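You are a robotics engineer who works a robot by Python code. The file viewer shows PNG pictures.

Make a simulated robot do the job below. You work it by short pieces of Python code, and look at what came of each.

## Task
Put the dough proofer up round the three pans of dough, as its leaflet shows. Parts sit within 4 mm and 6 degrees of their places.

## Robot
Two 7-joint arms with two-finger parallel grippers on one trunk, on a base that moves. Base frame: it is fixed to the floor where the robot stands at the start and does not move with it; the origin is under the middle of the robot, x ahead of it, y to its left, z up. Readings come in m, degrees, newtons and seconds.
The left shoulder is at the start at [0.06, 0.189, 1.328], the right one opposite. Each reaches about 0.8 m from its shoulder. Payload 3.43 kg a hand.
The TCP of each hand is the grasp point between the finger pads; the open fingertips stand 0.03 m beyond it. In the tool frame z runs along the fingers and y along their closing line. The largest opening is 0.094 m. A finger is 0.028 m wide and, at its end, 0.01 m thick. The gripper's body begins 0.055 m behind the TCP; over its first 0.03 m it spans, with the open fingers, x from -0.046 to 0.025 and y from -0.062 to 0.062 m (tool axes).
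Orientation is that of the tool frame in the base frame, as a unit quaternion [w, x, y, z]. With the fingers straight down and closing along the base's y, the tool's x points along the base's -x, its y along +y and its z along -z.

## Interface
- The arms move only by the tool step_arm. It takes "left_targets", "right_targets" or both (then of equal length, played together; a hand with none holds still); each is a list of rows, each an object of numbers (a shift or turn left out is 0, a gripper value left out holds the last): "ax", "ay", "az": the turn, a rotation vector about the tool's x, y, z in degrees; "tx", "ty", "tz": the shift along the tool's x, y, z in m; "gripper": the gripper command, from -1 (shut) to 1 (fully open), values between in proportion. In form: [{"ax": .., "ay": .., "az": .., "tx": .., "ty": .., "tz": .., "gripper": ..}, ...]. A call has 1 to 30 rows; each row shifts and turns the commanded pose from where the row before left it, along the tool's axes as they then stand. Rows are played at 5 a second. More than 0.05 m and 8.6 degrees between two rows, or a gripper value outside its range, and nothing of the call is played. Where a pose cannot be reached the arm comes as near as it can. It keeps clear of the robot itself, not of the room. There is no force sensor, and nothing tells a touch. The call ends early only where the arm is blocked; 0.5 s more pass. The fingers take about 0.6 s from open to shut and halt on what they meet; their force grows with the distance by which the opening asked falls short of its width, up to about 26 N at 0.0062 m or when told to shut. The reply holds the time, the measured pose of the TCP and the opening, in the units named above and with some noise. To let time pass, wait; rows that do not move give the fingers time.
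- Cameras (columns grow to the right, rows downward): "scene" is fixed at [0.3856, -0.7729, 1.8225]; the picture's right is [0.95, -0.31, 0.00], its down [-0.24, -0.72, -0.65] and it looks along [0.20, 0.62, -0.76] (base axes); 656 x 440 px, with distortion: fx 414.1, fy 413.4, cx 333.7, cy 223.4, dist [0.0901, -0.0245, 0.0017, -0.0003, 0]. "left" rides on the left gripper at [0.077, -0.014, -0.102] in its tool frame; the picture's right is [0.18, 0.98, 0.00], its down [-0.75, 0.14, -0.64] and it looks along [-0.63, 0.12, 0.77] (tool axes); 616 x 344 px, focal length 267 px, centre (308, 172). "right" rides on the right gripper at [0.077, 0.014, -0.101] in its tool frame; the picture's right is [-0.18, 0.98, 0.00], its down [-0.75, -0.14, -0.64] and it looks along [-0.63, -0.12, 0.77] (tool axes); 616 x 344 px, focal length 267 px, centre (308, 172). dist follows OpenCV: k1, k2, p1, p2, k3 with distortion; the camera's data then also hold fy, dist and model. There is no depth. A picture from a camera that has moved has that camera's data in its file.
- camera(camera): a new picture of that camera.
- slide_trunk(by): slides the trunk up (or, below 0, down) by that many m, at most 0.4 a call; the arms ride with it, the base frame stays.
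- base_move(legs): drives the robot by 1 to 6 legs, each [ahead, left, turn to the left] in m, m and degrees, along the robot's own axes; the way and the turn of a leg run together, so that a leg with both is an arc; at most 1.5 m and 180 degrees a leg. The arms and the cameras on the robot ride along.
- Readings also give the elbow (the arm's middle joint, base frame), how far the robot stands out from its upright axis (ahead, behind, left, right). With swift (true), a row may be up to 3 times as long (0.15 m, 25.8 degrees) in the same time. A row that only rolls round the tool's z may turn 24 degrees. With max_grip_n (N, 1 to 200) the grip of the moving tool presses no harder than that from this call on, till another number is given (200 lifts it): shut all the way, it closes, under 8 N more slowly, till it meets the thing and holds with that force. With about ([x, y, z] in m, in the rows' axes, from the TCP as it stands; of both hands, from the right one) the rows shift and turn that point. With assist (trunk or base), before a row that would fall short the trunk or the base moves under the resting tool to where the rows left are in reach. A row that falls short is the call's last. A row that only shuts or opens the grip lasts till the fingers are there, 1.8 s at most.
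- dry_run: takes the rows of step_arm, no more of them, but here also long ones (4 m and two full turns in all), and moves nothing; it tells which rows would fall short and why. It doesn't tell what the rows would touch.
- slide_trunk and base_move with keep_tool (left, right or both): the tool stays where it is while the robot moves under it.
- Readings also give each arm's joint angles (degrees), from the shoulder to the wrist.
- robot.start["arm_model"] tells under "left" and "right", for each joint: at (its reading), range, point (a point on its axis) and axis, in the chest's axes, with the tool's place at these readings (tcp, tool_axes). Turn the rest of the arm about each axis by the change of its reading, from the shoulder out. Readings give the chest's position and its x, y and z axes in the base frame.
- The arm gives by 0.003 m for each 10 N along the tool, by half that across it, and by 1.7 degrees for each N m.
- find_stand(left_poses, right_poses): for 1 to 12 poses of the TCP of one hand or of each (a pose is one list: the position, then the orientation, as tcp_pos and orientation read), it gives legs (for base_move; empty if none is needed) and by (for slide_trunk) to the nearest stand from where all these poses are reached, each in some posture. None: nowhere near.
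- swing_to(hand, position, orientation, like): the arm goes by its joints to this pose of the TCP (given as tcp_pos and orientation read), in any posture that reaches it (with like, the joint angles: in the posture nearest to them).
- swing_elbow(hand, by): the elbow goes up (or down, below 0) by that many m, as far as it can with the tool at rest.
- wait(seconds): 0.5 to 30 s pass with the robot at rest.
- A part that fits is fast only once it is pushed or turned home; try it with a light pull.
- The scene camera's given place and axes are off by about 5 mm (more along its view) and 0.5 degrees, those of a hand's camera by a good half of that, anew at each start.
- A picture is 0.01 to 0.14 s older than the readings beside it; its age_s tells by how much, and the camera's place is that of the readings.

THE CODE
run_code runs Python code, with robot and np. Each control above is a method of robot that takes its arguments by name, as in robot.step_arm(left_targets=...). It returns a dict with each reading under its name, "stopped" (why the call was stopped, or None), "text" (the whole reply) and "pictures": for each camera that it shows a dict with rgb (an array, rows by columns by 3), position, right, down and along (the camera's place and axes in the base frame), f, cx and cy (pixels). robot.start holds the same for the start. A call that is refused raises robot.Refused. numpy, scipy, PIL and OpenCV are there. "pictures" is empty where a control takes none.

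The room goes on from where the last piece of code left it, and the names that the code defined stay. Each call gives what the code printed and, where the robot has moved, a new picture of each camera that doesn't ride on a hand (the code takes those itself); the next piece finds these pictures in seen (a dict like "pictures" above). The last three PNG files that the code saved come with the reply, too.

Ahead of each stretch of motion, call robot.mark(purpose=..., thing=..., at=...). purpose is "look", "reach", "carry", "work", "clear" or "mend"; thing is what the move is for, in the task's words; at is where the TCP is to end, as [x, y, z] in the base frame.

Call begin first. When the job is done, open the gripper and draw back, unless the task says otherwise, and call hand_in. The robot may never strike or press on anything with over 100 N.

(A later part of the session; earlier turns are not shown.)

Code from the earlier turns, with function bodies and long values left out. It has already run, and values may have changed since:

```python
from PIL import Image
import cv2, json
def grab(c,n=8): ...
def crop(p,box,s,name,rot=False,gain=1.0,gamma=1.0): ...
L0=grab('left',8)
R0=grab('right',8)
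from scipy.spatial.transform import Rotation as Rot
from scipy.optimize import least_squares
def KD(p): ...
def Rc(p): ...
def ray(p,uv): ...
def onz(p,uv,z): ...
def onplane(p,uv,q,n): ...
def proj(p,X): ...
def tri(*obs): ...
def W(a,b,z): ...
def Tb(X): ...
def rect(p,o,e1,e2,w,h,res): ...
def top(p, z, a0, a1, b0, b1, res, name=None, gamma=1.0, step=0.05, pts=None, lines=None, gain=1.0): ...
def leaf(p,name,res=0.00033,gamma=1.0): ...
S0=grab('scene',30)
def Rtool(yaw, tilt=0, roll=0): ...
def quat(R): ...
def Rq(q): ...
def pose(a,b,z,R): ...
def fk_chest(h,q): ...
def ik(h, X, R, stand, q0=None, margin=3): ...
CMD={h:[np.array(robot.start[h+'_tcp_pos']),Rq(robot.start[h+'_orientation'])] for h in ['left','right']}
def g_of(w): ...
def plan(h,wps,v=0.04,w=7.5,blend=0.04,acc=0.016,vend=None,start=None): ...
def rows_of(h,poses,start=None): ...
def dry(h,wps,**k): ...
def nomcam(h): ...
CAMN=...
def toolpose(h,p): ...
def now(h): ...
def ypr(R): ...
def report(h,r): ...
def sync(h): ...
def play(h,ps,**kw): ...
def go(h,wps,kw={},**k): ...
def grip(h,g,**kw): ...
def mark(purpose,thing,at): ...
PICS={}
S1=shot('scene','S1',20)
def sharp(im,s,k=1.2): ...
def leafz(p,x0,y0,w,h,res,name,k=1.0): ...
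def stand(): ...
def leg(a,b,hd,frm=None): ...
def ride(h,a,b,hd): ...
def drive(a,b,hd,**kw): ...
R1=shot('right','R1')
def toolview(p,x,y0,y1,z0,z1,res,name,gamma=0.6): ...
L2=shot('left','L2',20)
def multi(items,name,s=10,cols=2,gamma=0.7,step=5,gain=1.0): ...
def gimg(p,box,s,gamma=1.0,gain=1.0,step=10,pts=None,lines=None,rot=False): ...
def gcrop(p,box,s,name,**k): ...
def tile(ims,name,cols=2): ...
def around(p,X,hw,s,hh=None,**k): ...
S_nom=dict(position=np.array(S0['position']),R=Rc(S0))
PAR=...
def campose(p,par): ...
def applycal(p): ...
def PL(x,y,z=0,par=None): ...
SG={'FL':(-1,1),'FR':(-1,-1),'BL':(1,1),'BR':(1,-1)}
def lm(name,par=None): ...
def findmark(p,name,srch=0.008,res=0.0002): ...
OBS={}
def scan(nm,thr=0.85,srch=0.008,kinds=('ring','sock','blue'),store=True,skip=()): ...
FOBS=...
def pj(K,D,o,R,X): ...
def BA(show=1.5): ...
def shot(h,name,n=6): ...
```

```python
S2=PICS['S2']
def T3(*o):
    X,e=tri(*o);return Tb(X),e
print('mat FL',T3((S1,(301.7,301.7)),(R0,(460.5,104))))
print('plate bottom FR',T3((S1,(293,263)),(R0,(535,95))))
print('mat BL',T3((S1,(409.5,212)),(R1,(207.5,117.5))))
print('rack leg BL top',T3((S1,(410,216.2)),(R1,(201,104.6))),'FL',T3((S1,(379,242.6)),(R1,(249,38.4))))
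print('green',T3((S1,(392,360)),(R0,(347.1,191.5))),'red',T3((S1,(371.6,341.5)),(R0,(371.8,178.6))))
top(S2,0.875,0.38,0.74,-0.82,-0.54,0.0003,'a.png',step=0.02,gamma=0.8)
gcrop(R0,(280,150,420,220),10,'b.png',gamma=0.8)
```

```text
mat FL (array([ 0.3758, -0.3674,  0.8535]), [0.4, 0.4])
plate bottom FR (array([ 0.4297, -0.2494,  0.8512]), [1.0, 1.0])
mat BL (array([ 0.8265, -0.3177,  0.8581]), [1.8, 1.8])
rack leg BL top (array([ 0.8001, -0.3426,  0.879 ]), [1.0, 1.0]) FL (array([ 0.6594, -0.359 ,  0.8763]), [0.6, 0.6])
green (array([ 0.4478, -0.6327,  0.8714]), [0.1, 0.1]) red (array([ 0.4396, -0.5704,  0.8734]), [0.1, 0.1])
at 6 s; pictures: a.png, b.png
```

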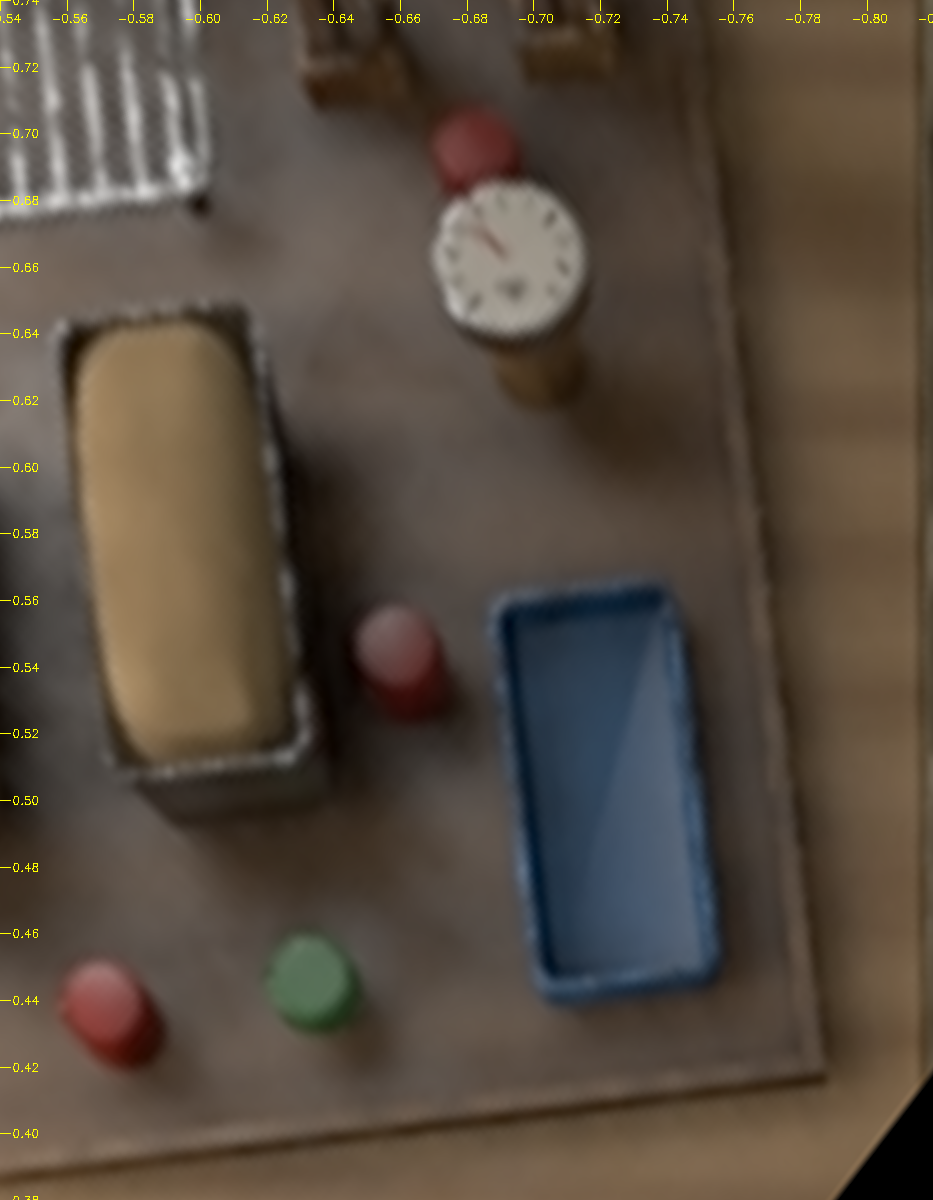

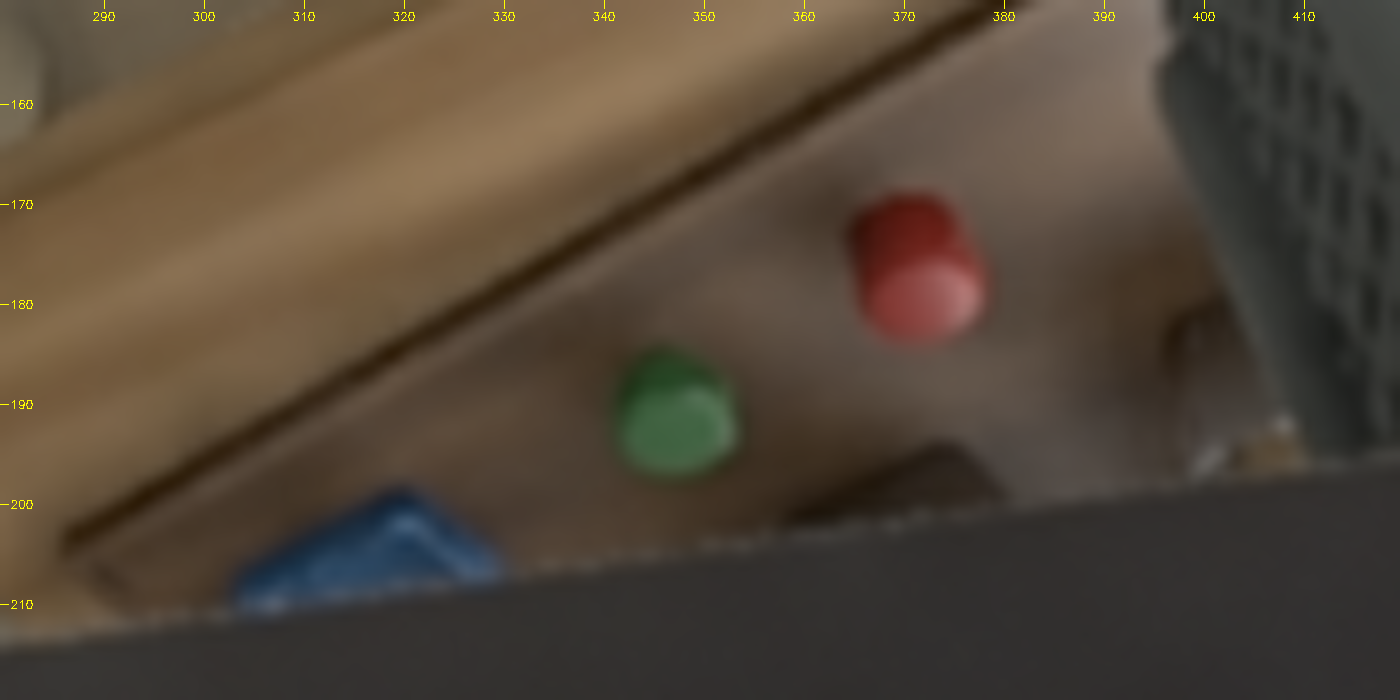

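```python
Ph=W(0.503,-0.722,0.985)
wps=[(W(0.52,-0.66,1.07),Rtool(12),g_of(0.08)),(Ph,Rtool(7),g_of(0.078))]
dry('right',wps)
mark('reach','water tray',W(0.503,-0.722,0.888))
go('right',wps,v=0.045,blend=0.08)
R2=shot('right','R2')
gcrop(R2,(0,0,616,260),2.5,'a.png',rot=True,gamma=0.8,step=20)
top(R2,0.868,0.40,0.62,-0.82,-0.60,0.00022,'b.png',step=0.02,gamma=0.8)
```

```text
14 rows; every row is in reach
right t 9.9 stop None tcp [ 0.5016 -0.7227  0.9848] [ 7.   -0.04  0.06] err mm [-1.4 -0.7 -0.2] deg [0.04 0.06 0.  ] w 0.078 q [111.1, 50.6, 27.9, 78.4, 0.1, 23.2, -57.6] chest z 1.3276
at 10 s; pictures: scene, a.png, b.png
```

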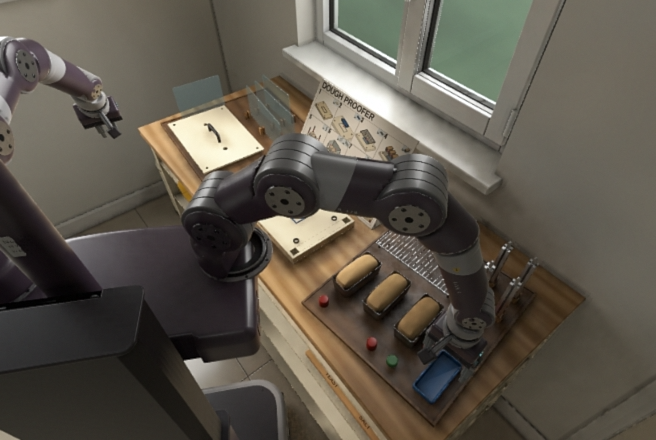

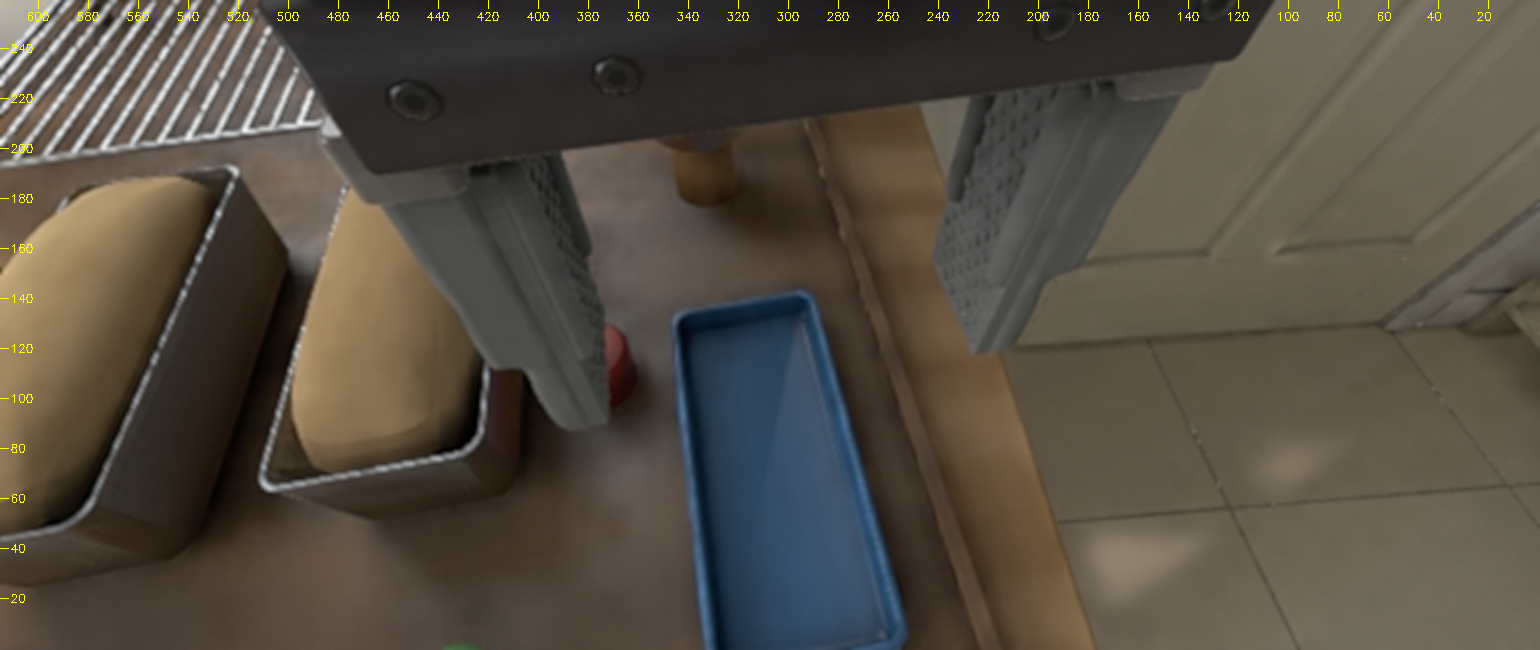

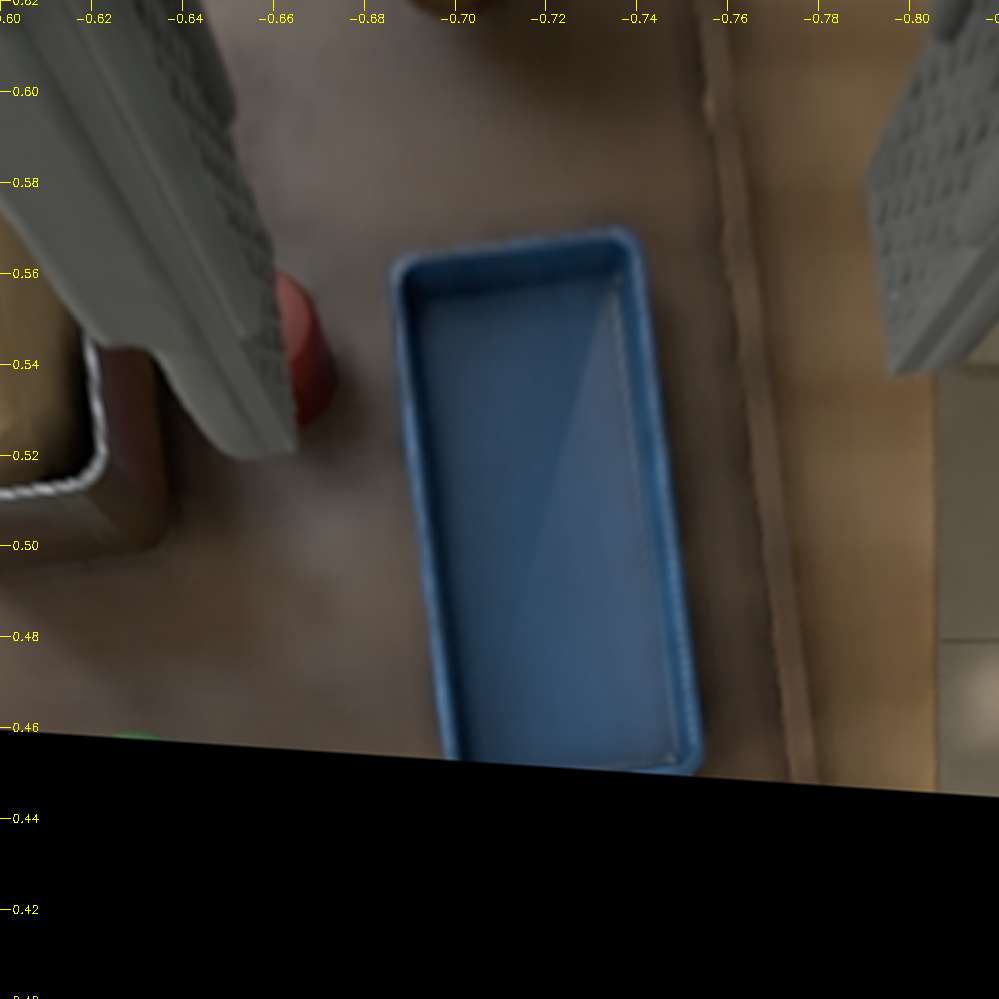

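```python
def rectpts(a,b,yaw,L,Wd,z):
    c,s=np.cos(np.radians(yaw)),np.sin(np.radians(yaw))
    return [W(a+c*x-s*y,b+s*x+c*y,z) for x,y in [(L/2,Wd/2),(L/2,-Wd/2),(-L/2,-Wd/2),(-L/2,Wd/2),(L/2,Wd/2)]]
ln=[rectpts(0.5078,-0.7205,6.8,0.12,0.055,0.868),rectpts(0.5078,-0.7205,6.8,0.12,0.055,0.854)]
tile([gimg(R2,(240,0,380,150),5,gamma=0.7,lines=ln),gimg(S2,(405,345,470,410),11,gamma=0.7,lines=ln),gimg(R0,(295,185,340,220),15,gamma=0.7,lines=ln)],'a.png',cols=2)
gcrop(R2,(380,10,616,215),6,'b.png',gamma=0.6)
gcrop(S2,(355,265,455,355),12,'c.png',gamma=0.6)
```

```text
at 10 s; pictures: a.png, b.png, c.png
```

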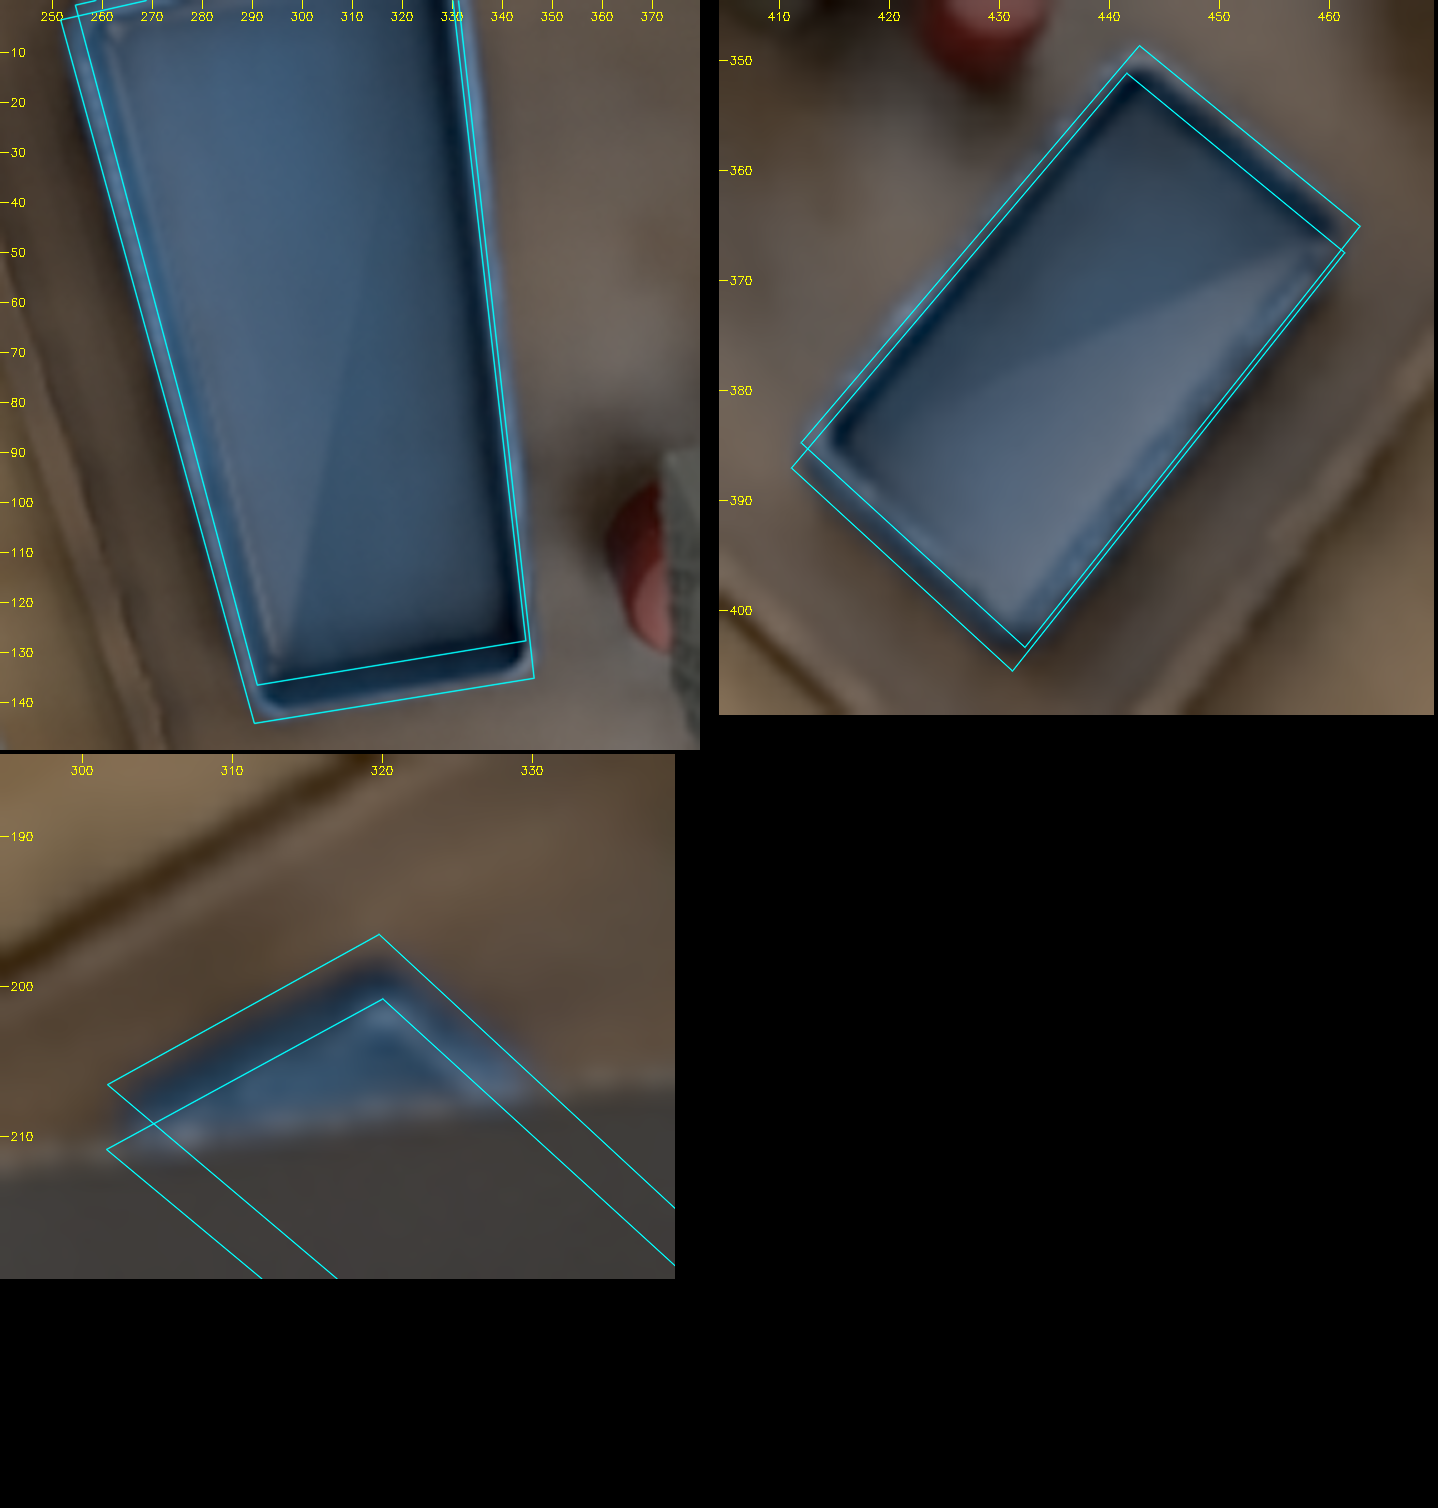

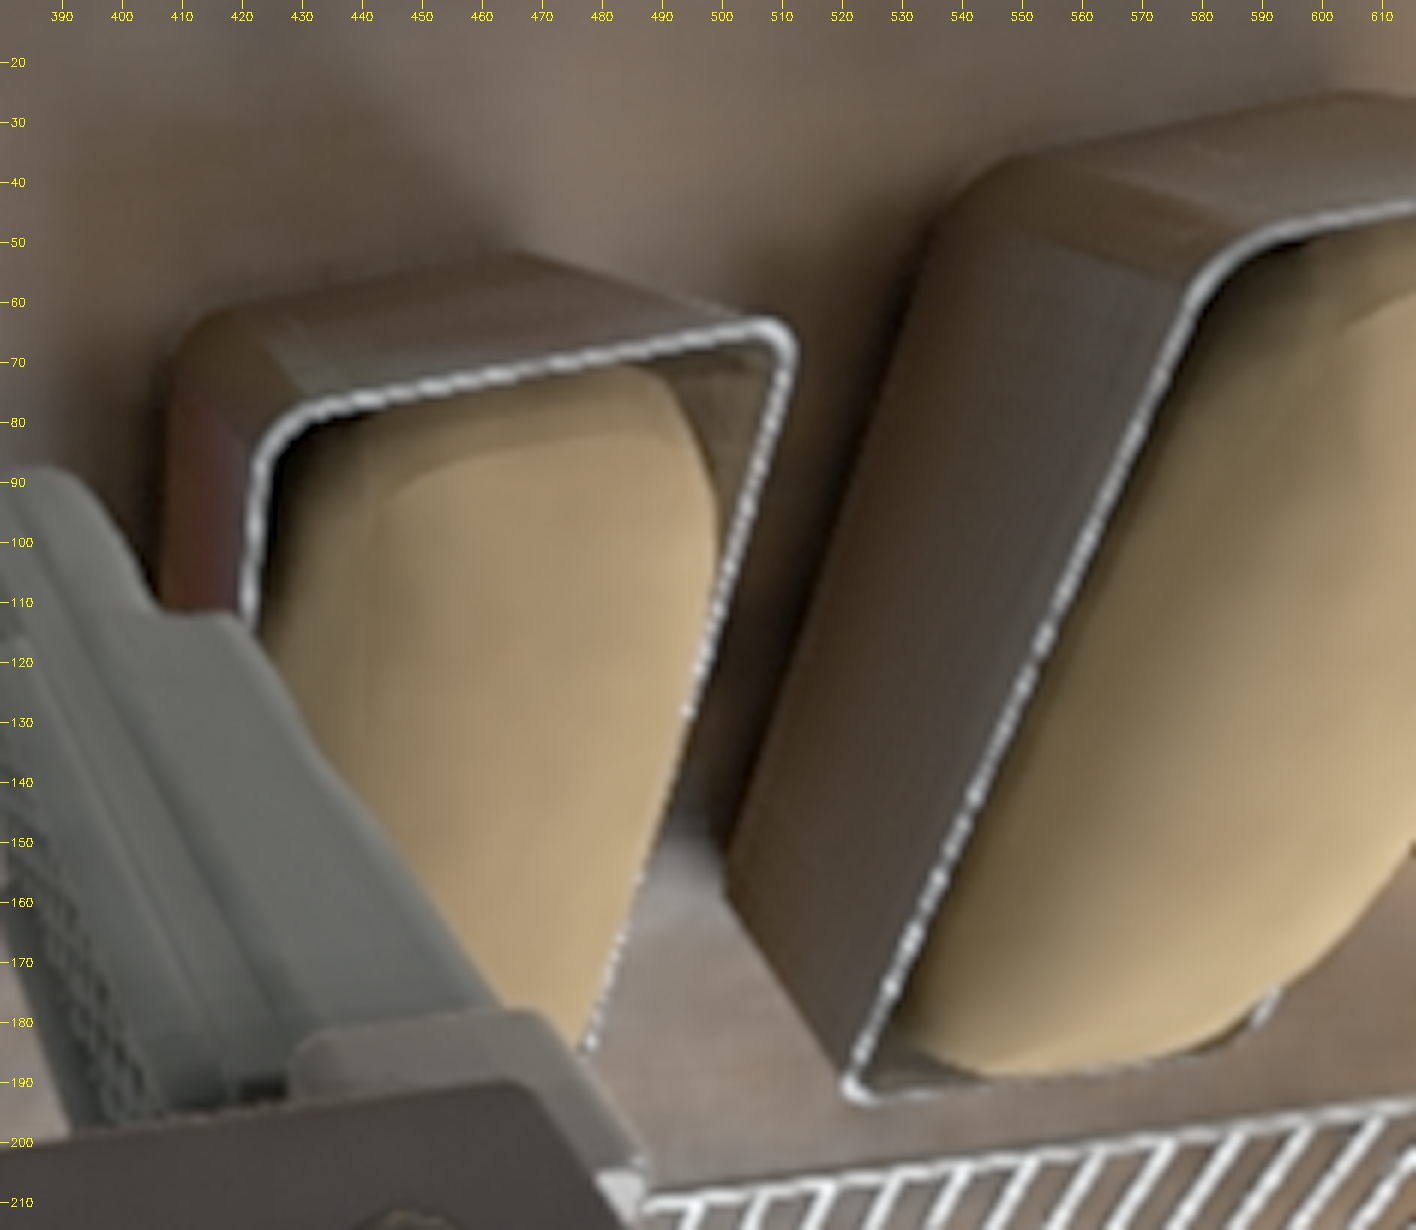

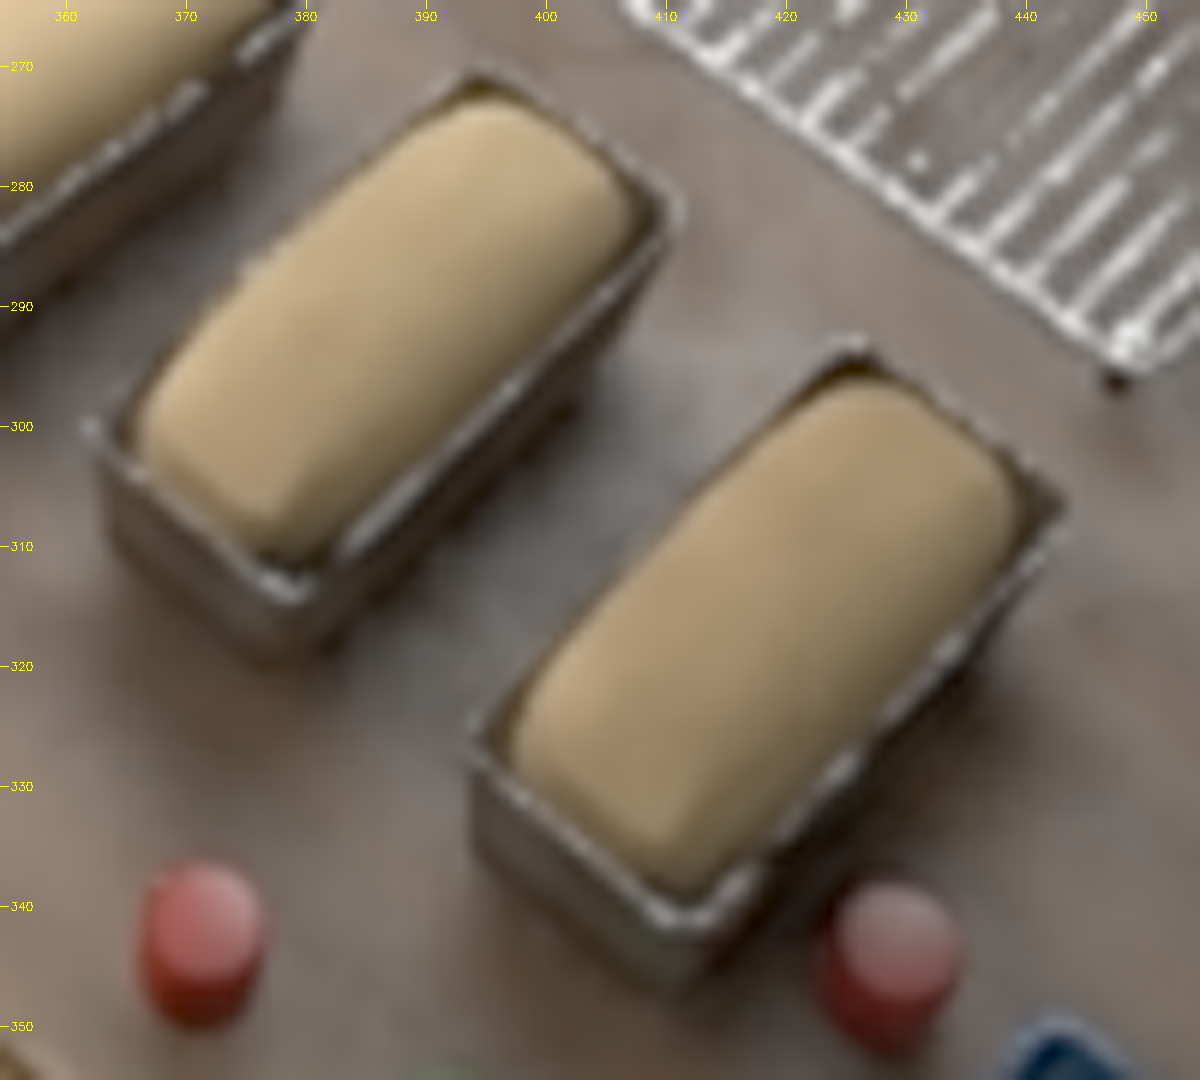

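```python
mark('reach','water tray',W(0.5078,-0.7205,0.890))
go('right',[(W(0.5085,-0.7202,0.93),Rtool(6.8),g_of(0.072)),(W(0.5085,-0.7202,0.890),Rtool(6.8),g_of(0.068),0.02)],v=0.03)
R3=shot('right','R3')
gcrop(R3,(120,0,500,260),3,'a.png',gamma=0.7,lines=ln)
r=grip('right',-1,max_grip_n=16)
R4=shot('right','R4')
gcrop(R4,(120,0,500,260),3,'b.png',gamma=0.7,lines=ln)
```

```text
right t 11.7 stop None tcp [ 0.5074 -0.7225  0.8888] [ 6.94 -0.16 -0.08] err mm [-1.1 -2.3 -1.2] deg [-0.14  0.1   0.14] w 0.0679 q [110.5, 68.1, 27.0, 65.3, -0.1, 19.6, -56.7] chest z 1.3276
right t 12.5 stop None tcp [ 0.5073 -0.7224  0.889 ] [ 6.94 -0.28 -0.08] err mm [-1.2 -2.2 -1. ] deg [-0.2   0.21  0.14] w 0.0557 q [110.4, 68.1, 27.0, 65.4, -0.4, 19.6, -56.4] chest z 1.3276
at 13 s; pictures: scene, a.png, b.png
```

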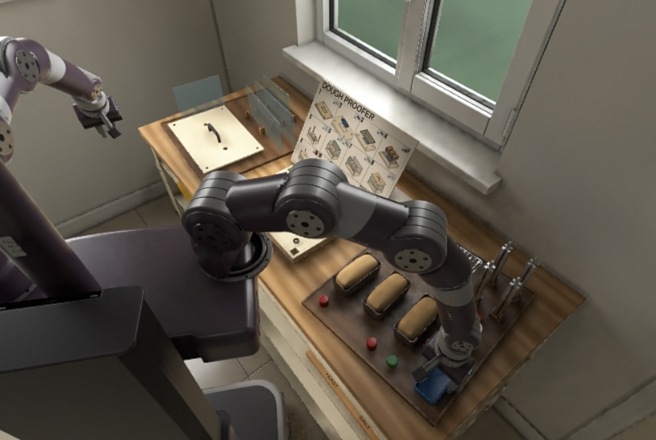

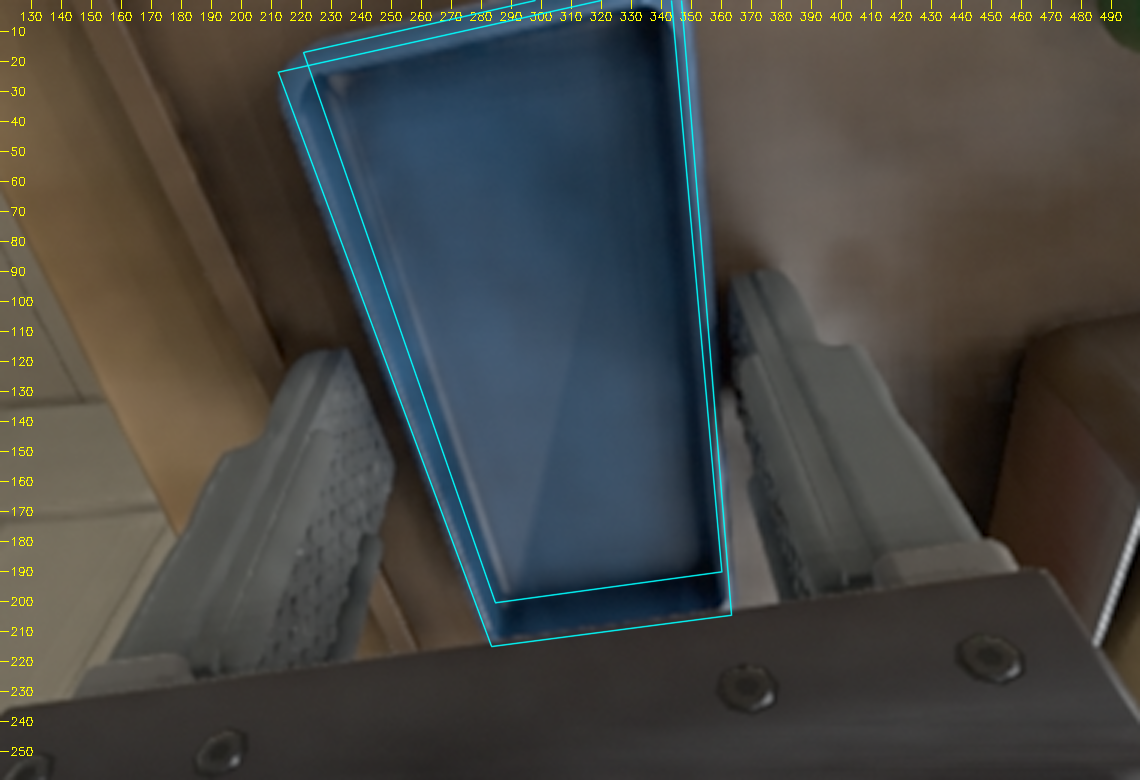

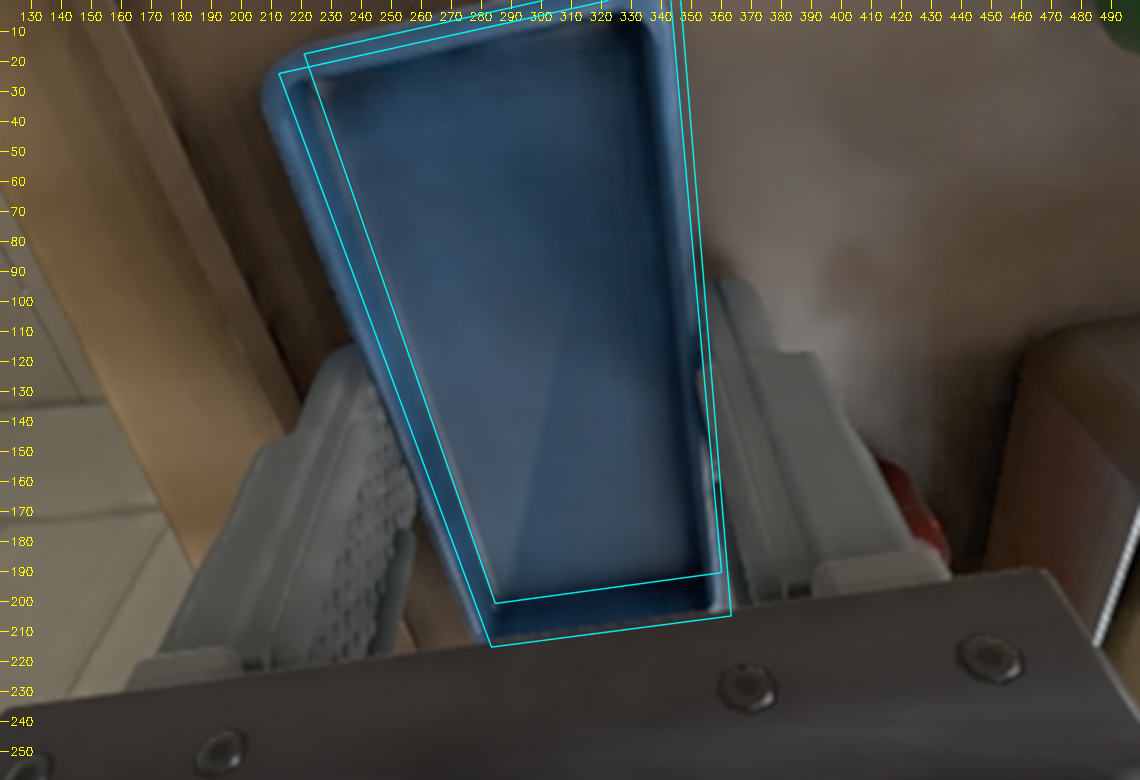

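```python
Zg_tray=now('right')[0][2]
Pp=PL(0,0,0)
yawP=np.degrees(PAR['plate'][3])
a0,b0,_=Tb(CMD['right'][0]);a1,b1,_=Tb(Pp)
wps=[(W(a0,b0,0.99),None,None,0.025),(W(a1,b1-0.02,0.99),Rtool(90+yawP),None),(W(a1,b1,0.95),None,None,0.025)]
dry('right',wps,v=0.04,acc=0.009,blend=0.05)
mark('carry','water tray',W(a1,b1,0.916))
go('right',wps,v=0.04,acc=0.009,blend=0.05)
R5=shot('right','R5');S3=shot('scene','S3')
scan('R5',srch=0.005)
gcrop(R5,(0,0,616,260),2.5,'a.png',gamma=0.9,step=20,pts=[lm(k+'_'+c) for k in('ring','sock','blue') for c in SG])
```

```text
24 rows; every row is in reach
right t 18.5 stop None tcp [ 0.5386 -0.0913  0.9502] [90.19 -0.14  0.11] err mm [-1.1 -1.4  0.2] deg [-0.17  0.05 -0.04] w 0.0555 q [15.7, 54.4, 33.1, 68.7, -0.2, 23.8, -45.0] chest z 1.3257
R5
at 19 s; pictures: scene, a.png
```

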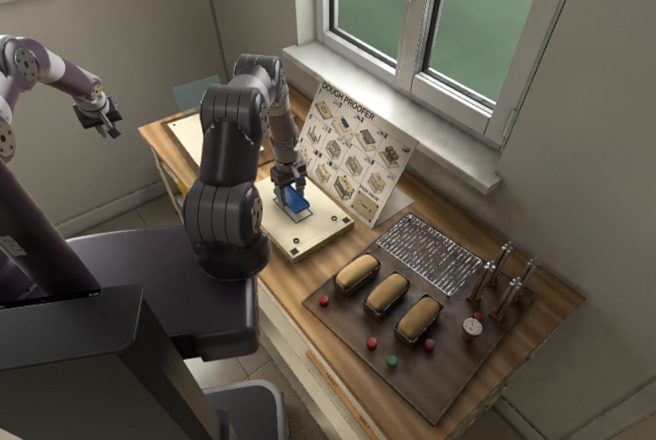

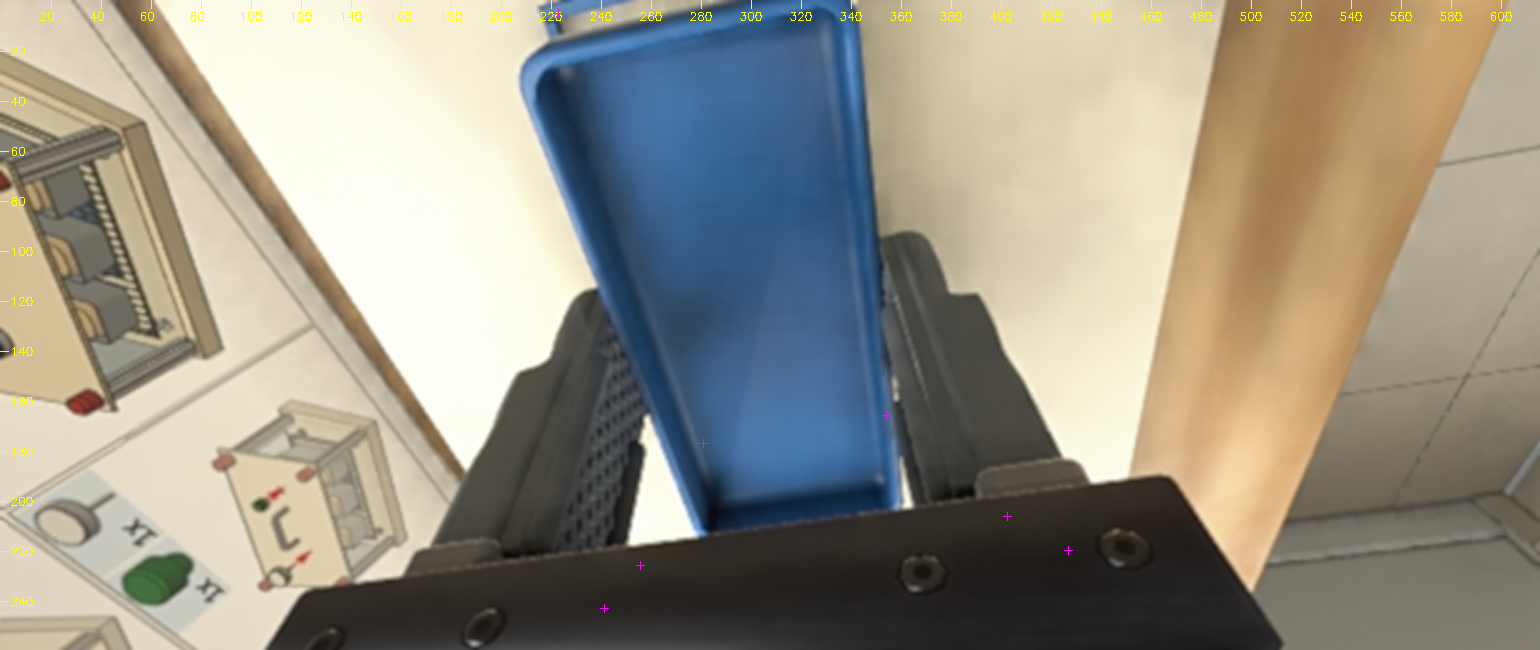

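```python
def prect(hx,hy,z,cx=0,cy=0): return [PL(cx+x,cy+y,z) for x,y in [(hx,hy),(hx,-hy),(-hx,-hy),(-hx,hy),(hx,hy)]]
def platelines():
    d=PAR['dims'];return [prect(0.114,0.164,0),prect(d[4],d[5],d[7])]+[prect(0.0105,0.0105,0,sx*d[2],sy*d[3]) for sx,sy in SG.values()]
ln=[[PL(s*0.114,y,0) for y in np.linspace(-0.164,0.164,9)] for s in(1,-1)]+platelines()[1:]
tile([gimg(R5,(0,0,616,220),2.5,step=20,lines=ln),gimg(R5,(200,0,370,50),9,lines=ln),gimg(R5,(200,0,370,50),9)],'a.png',cols=1)
gcrop(S3,(230,160,360,265),10,'b.png',lines=platelines())
```

```text
at 19 s; pictures: a.png, b.png
```

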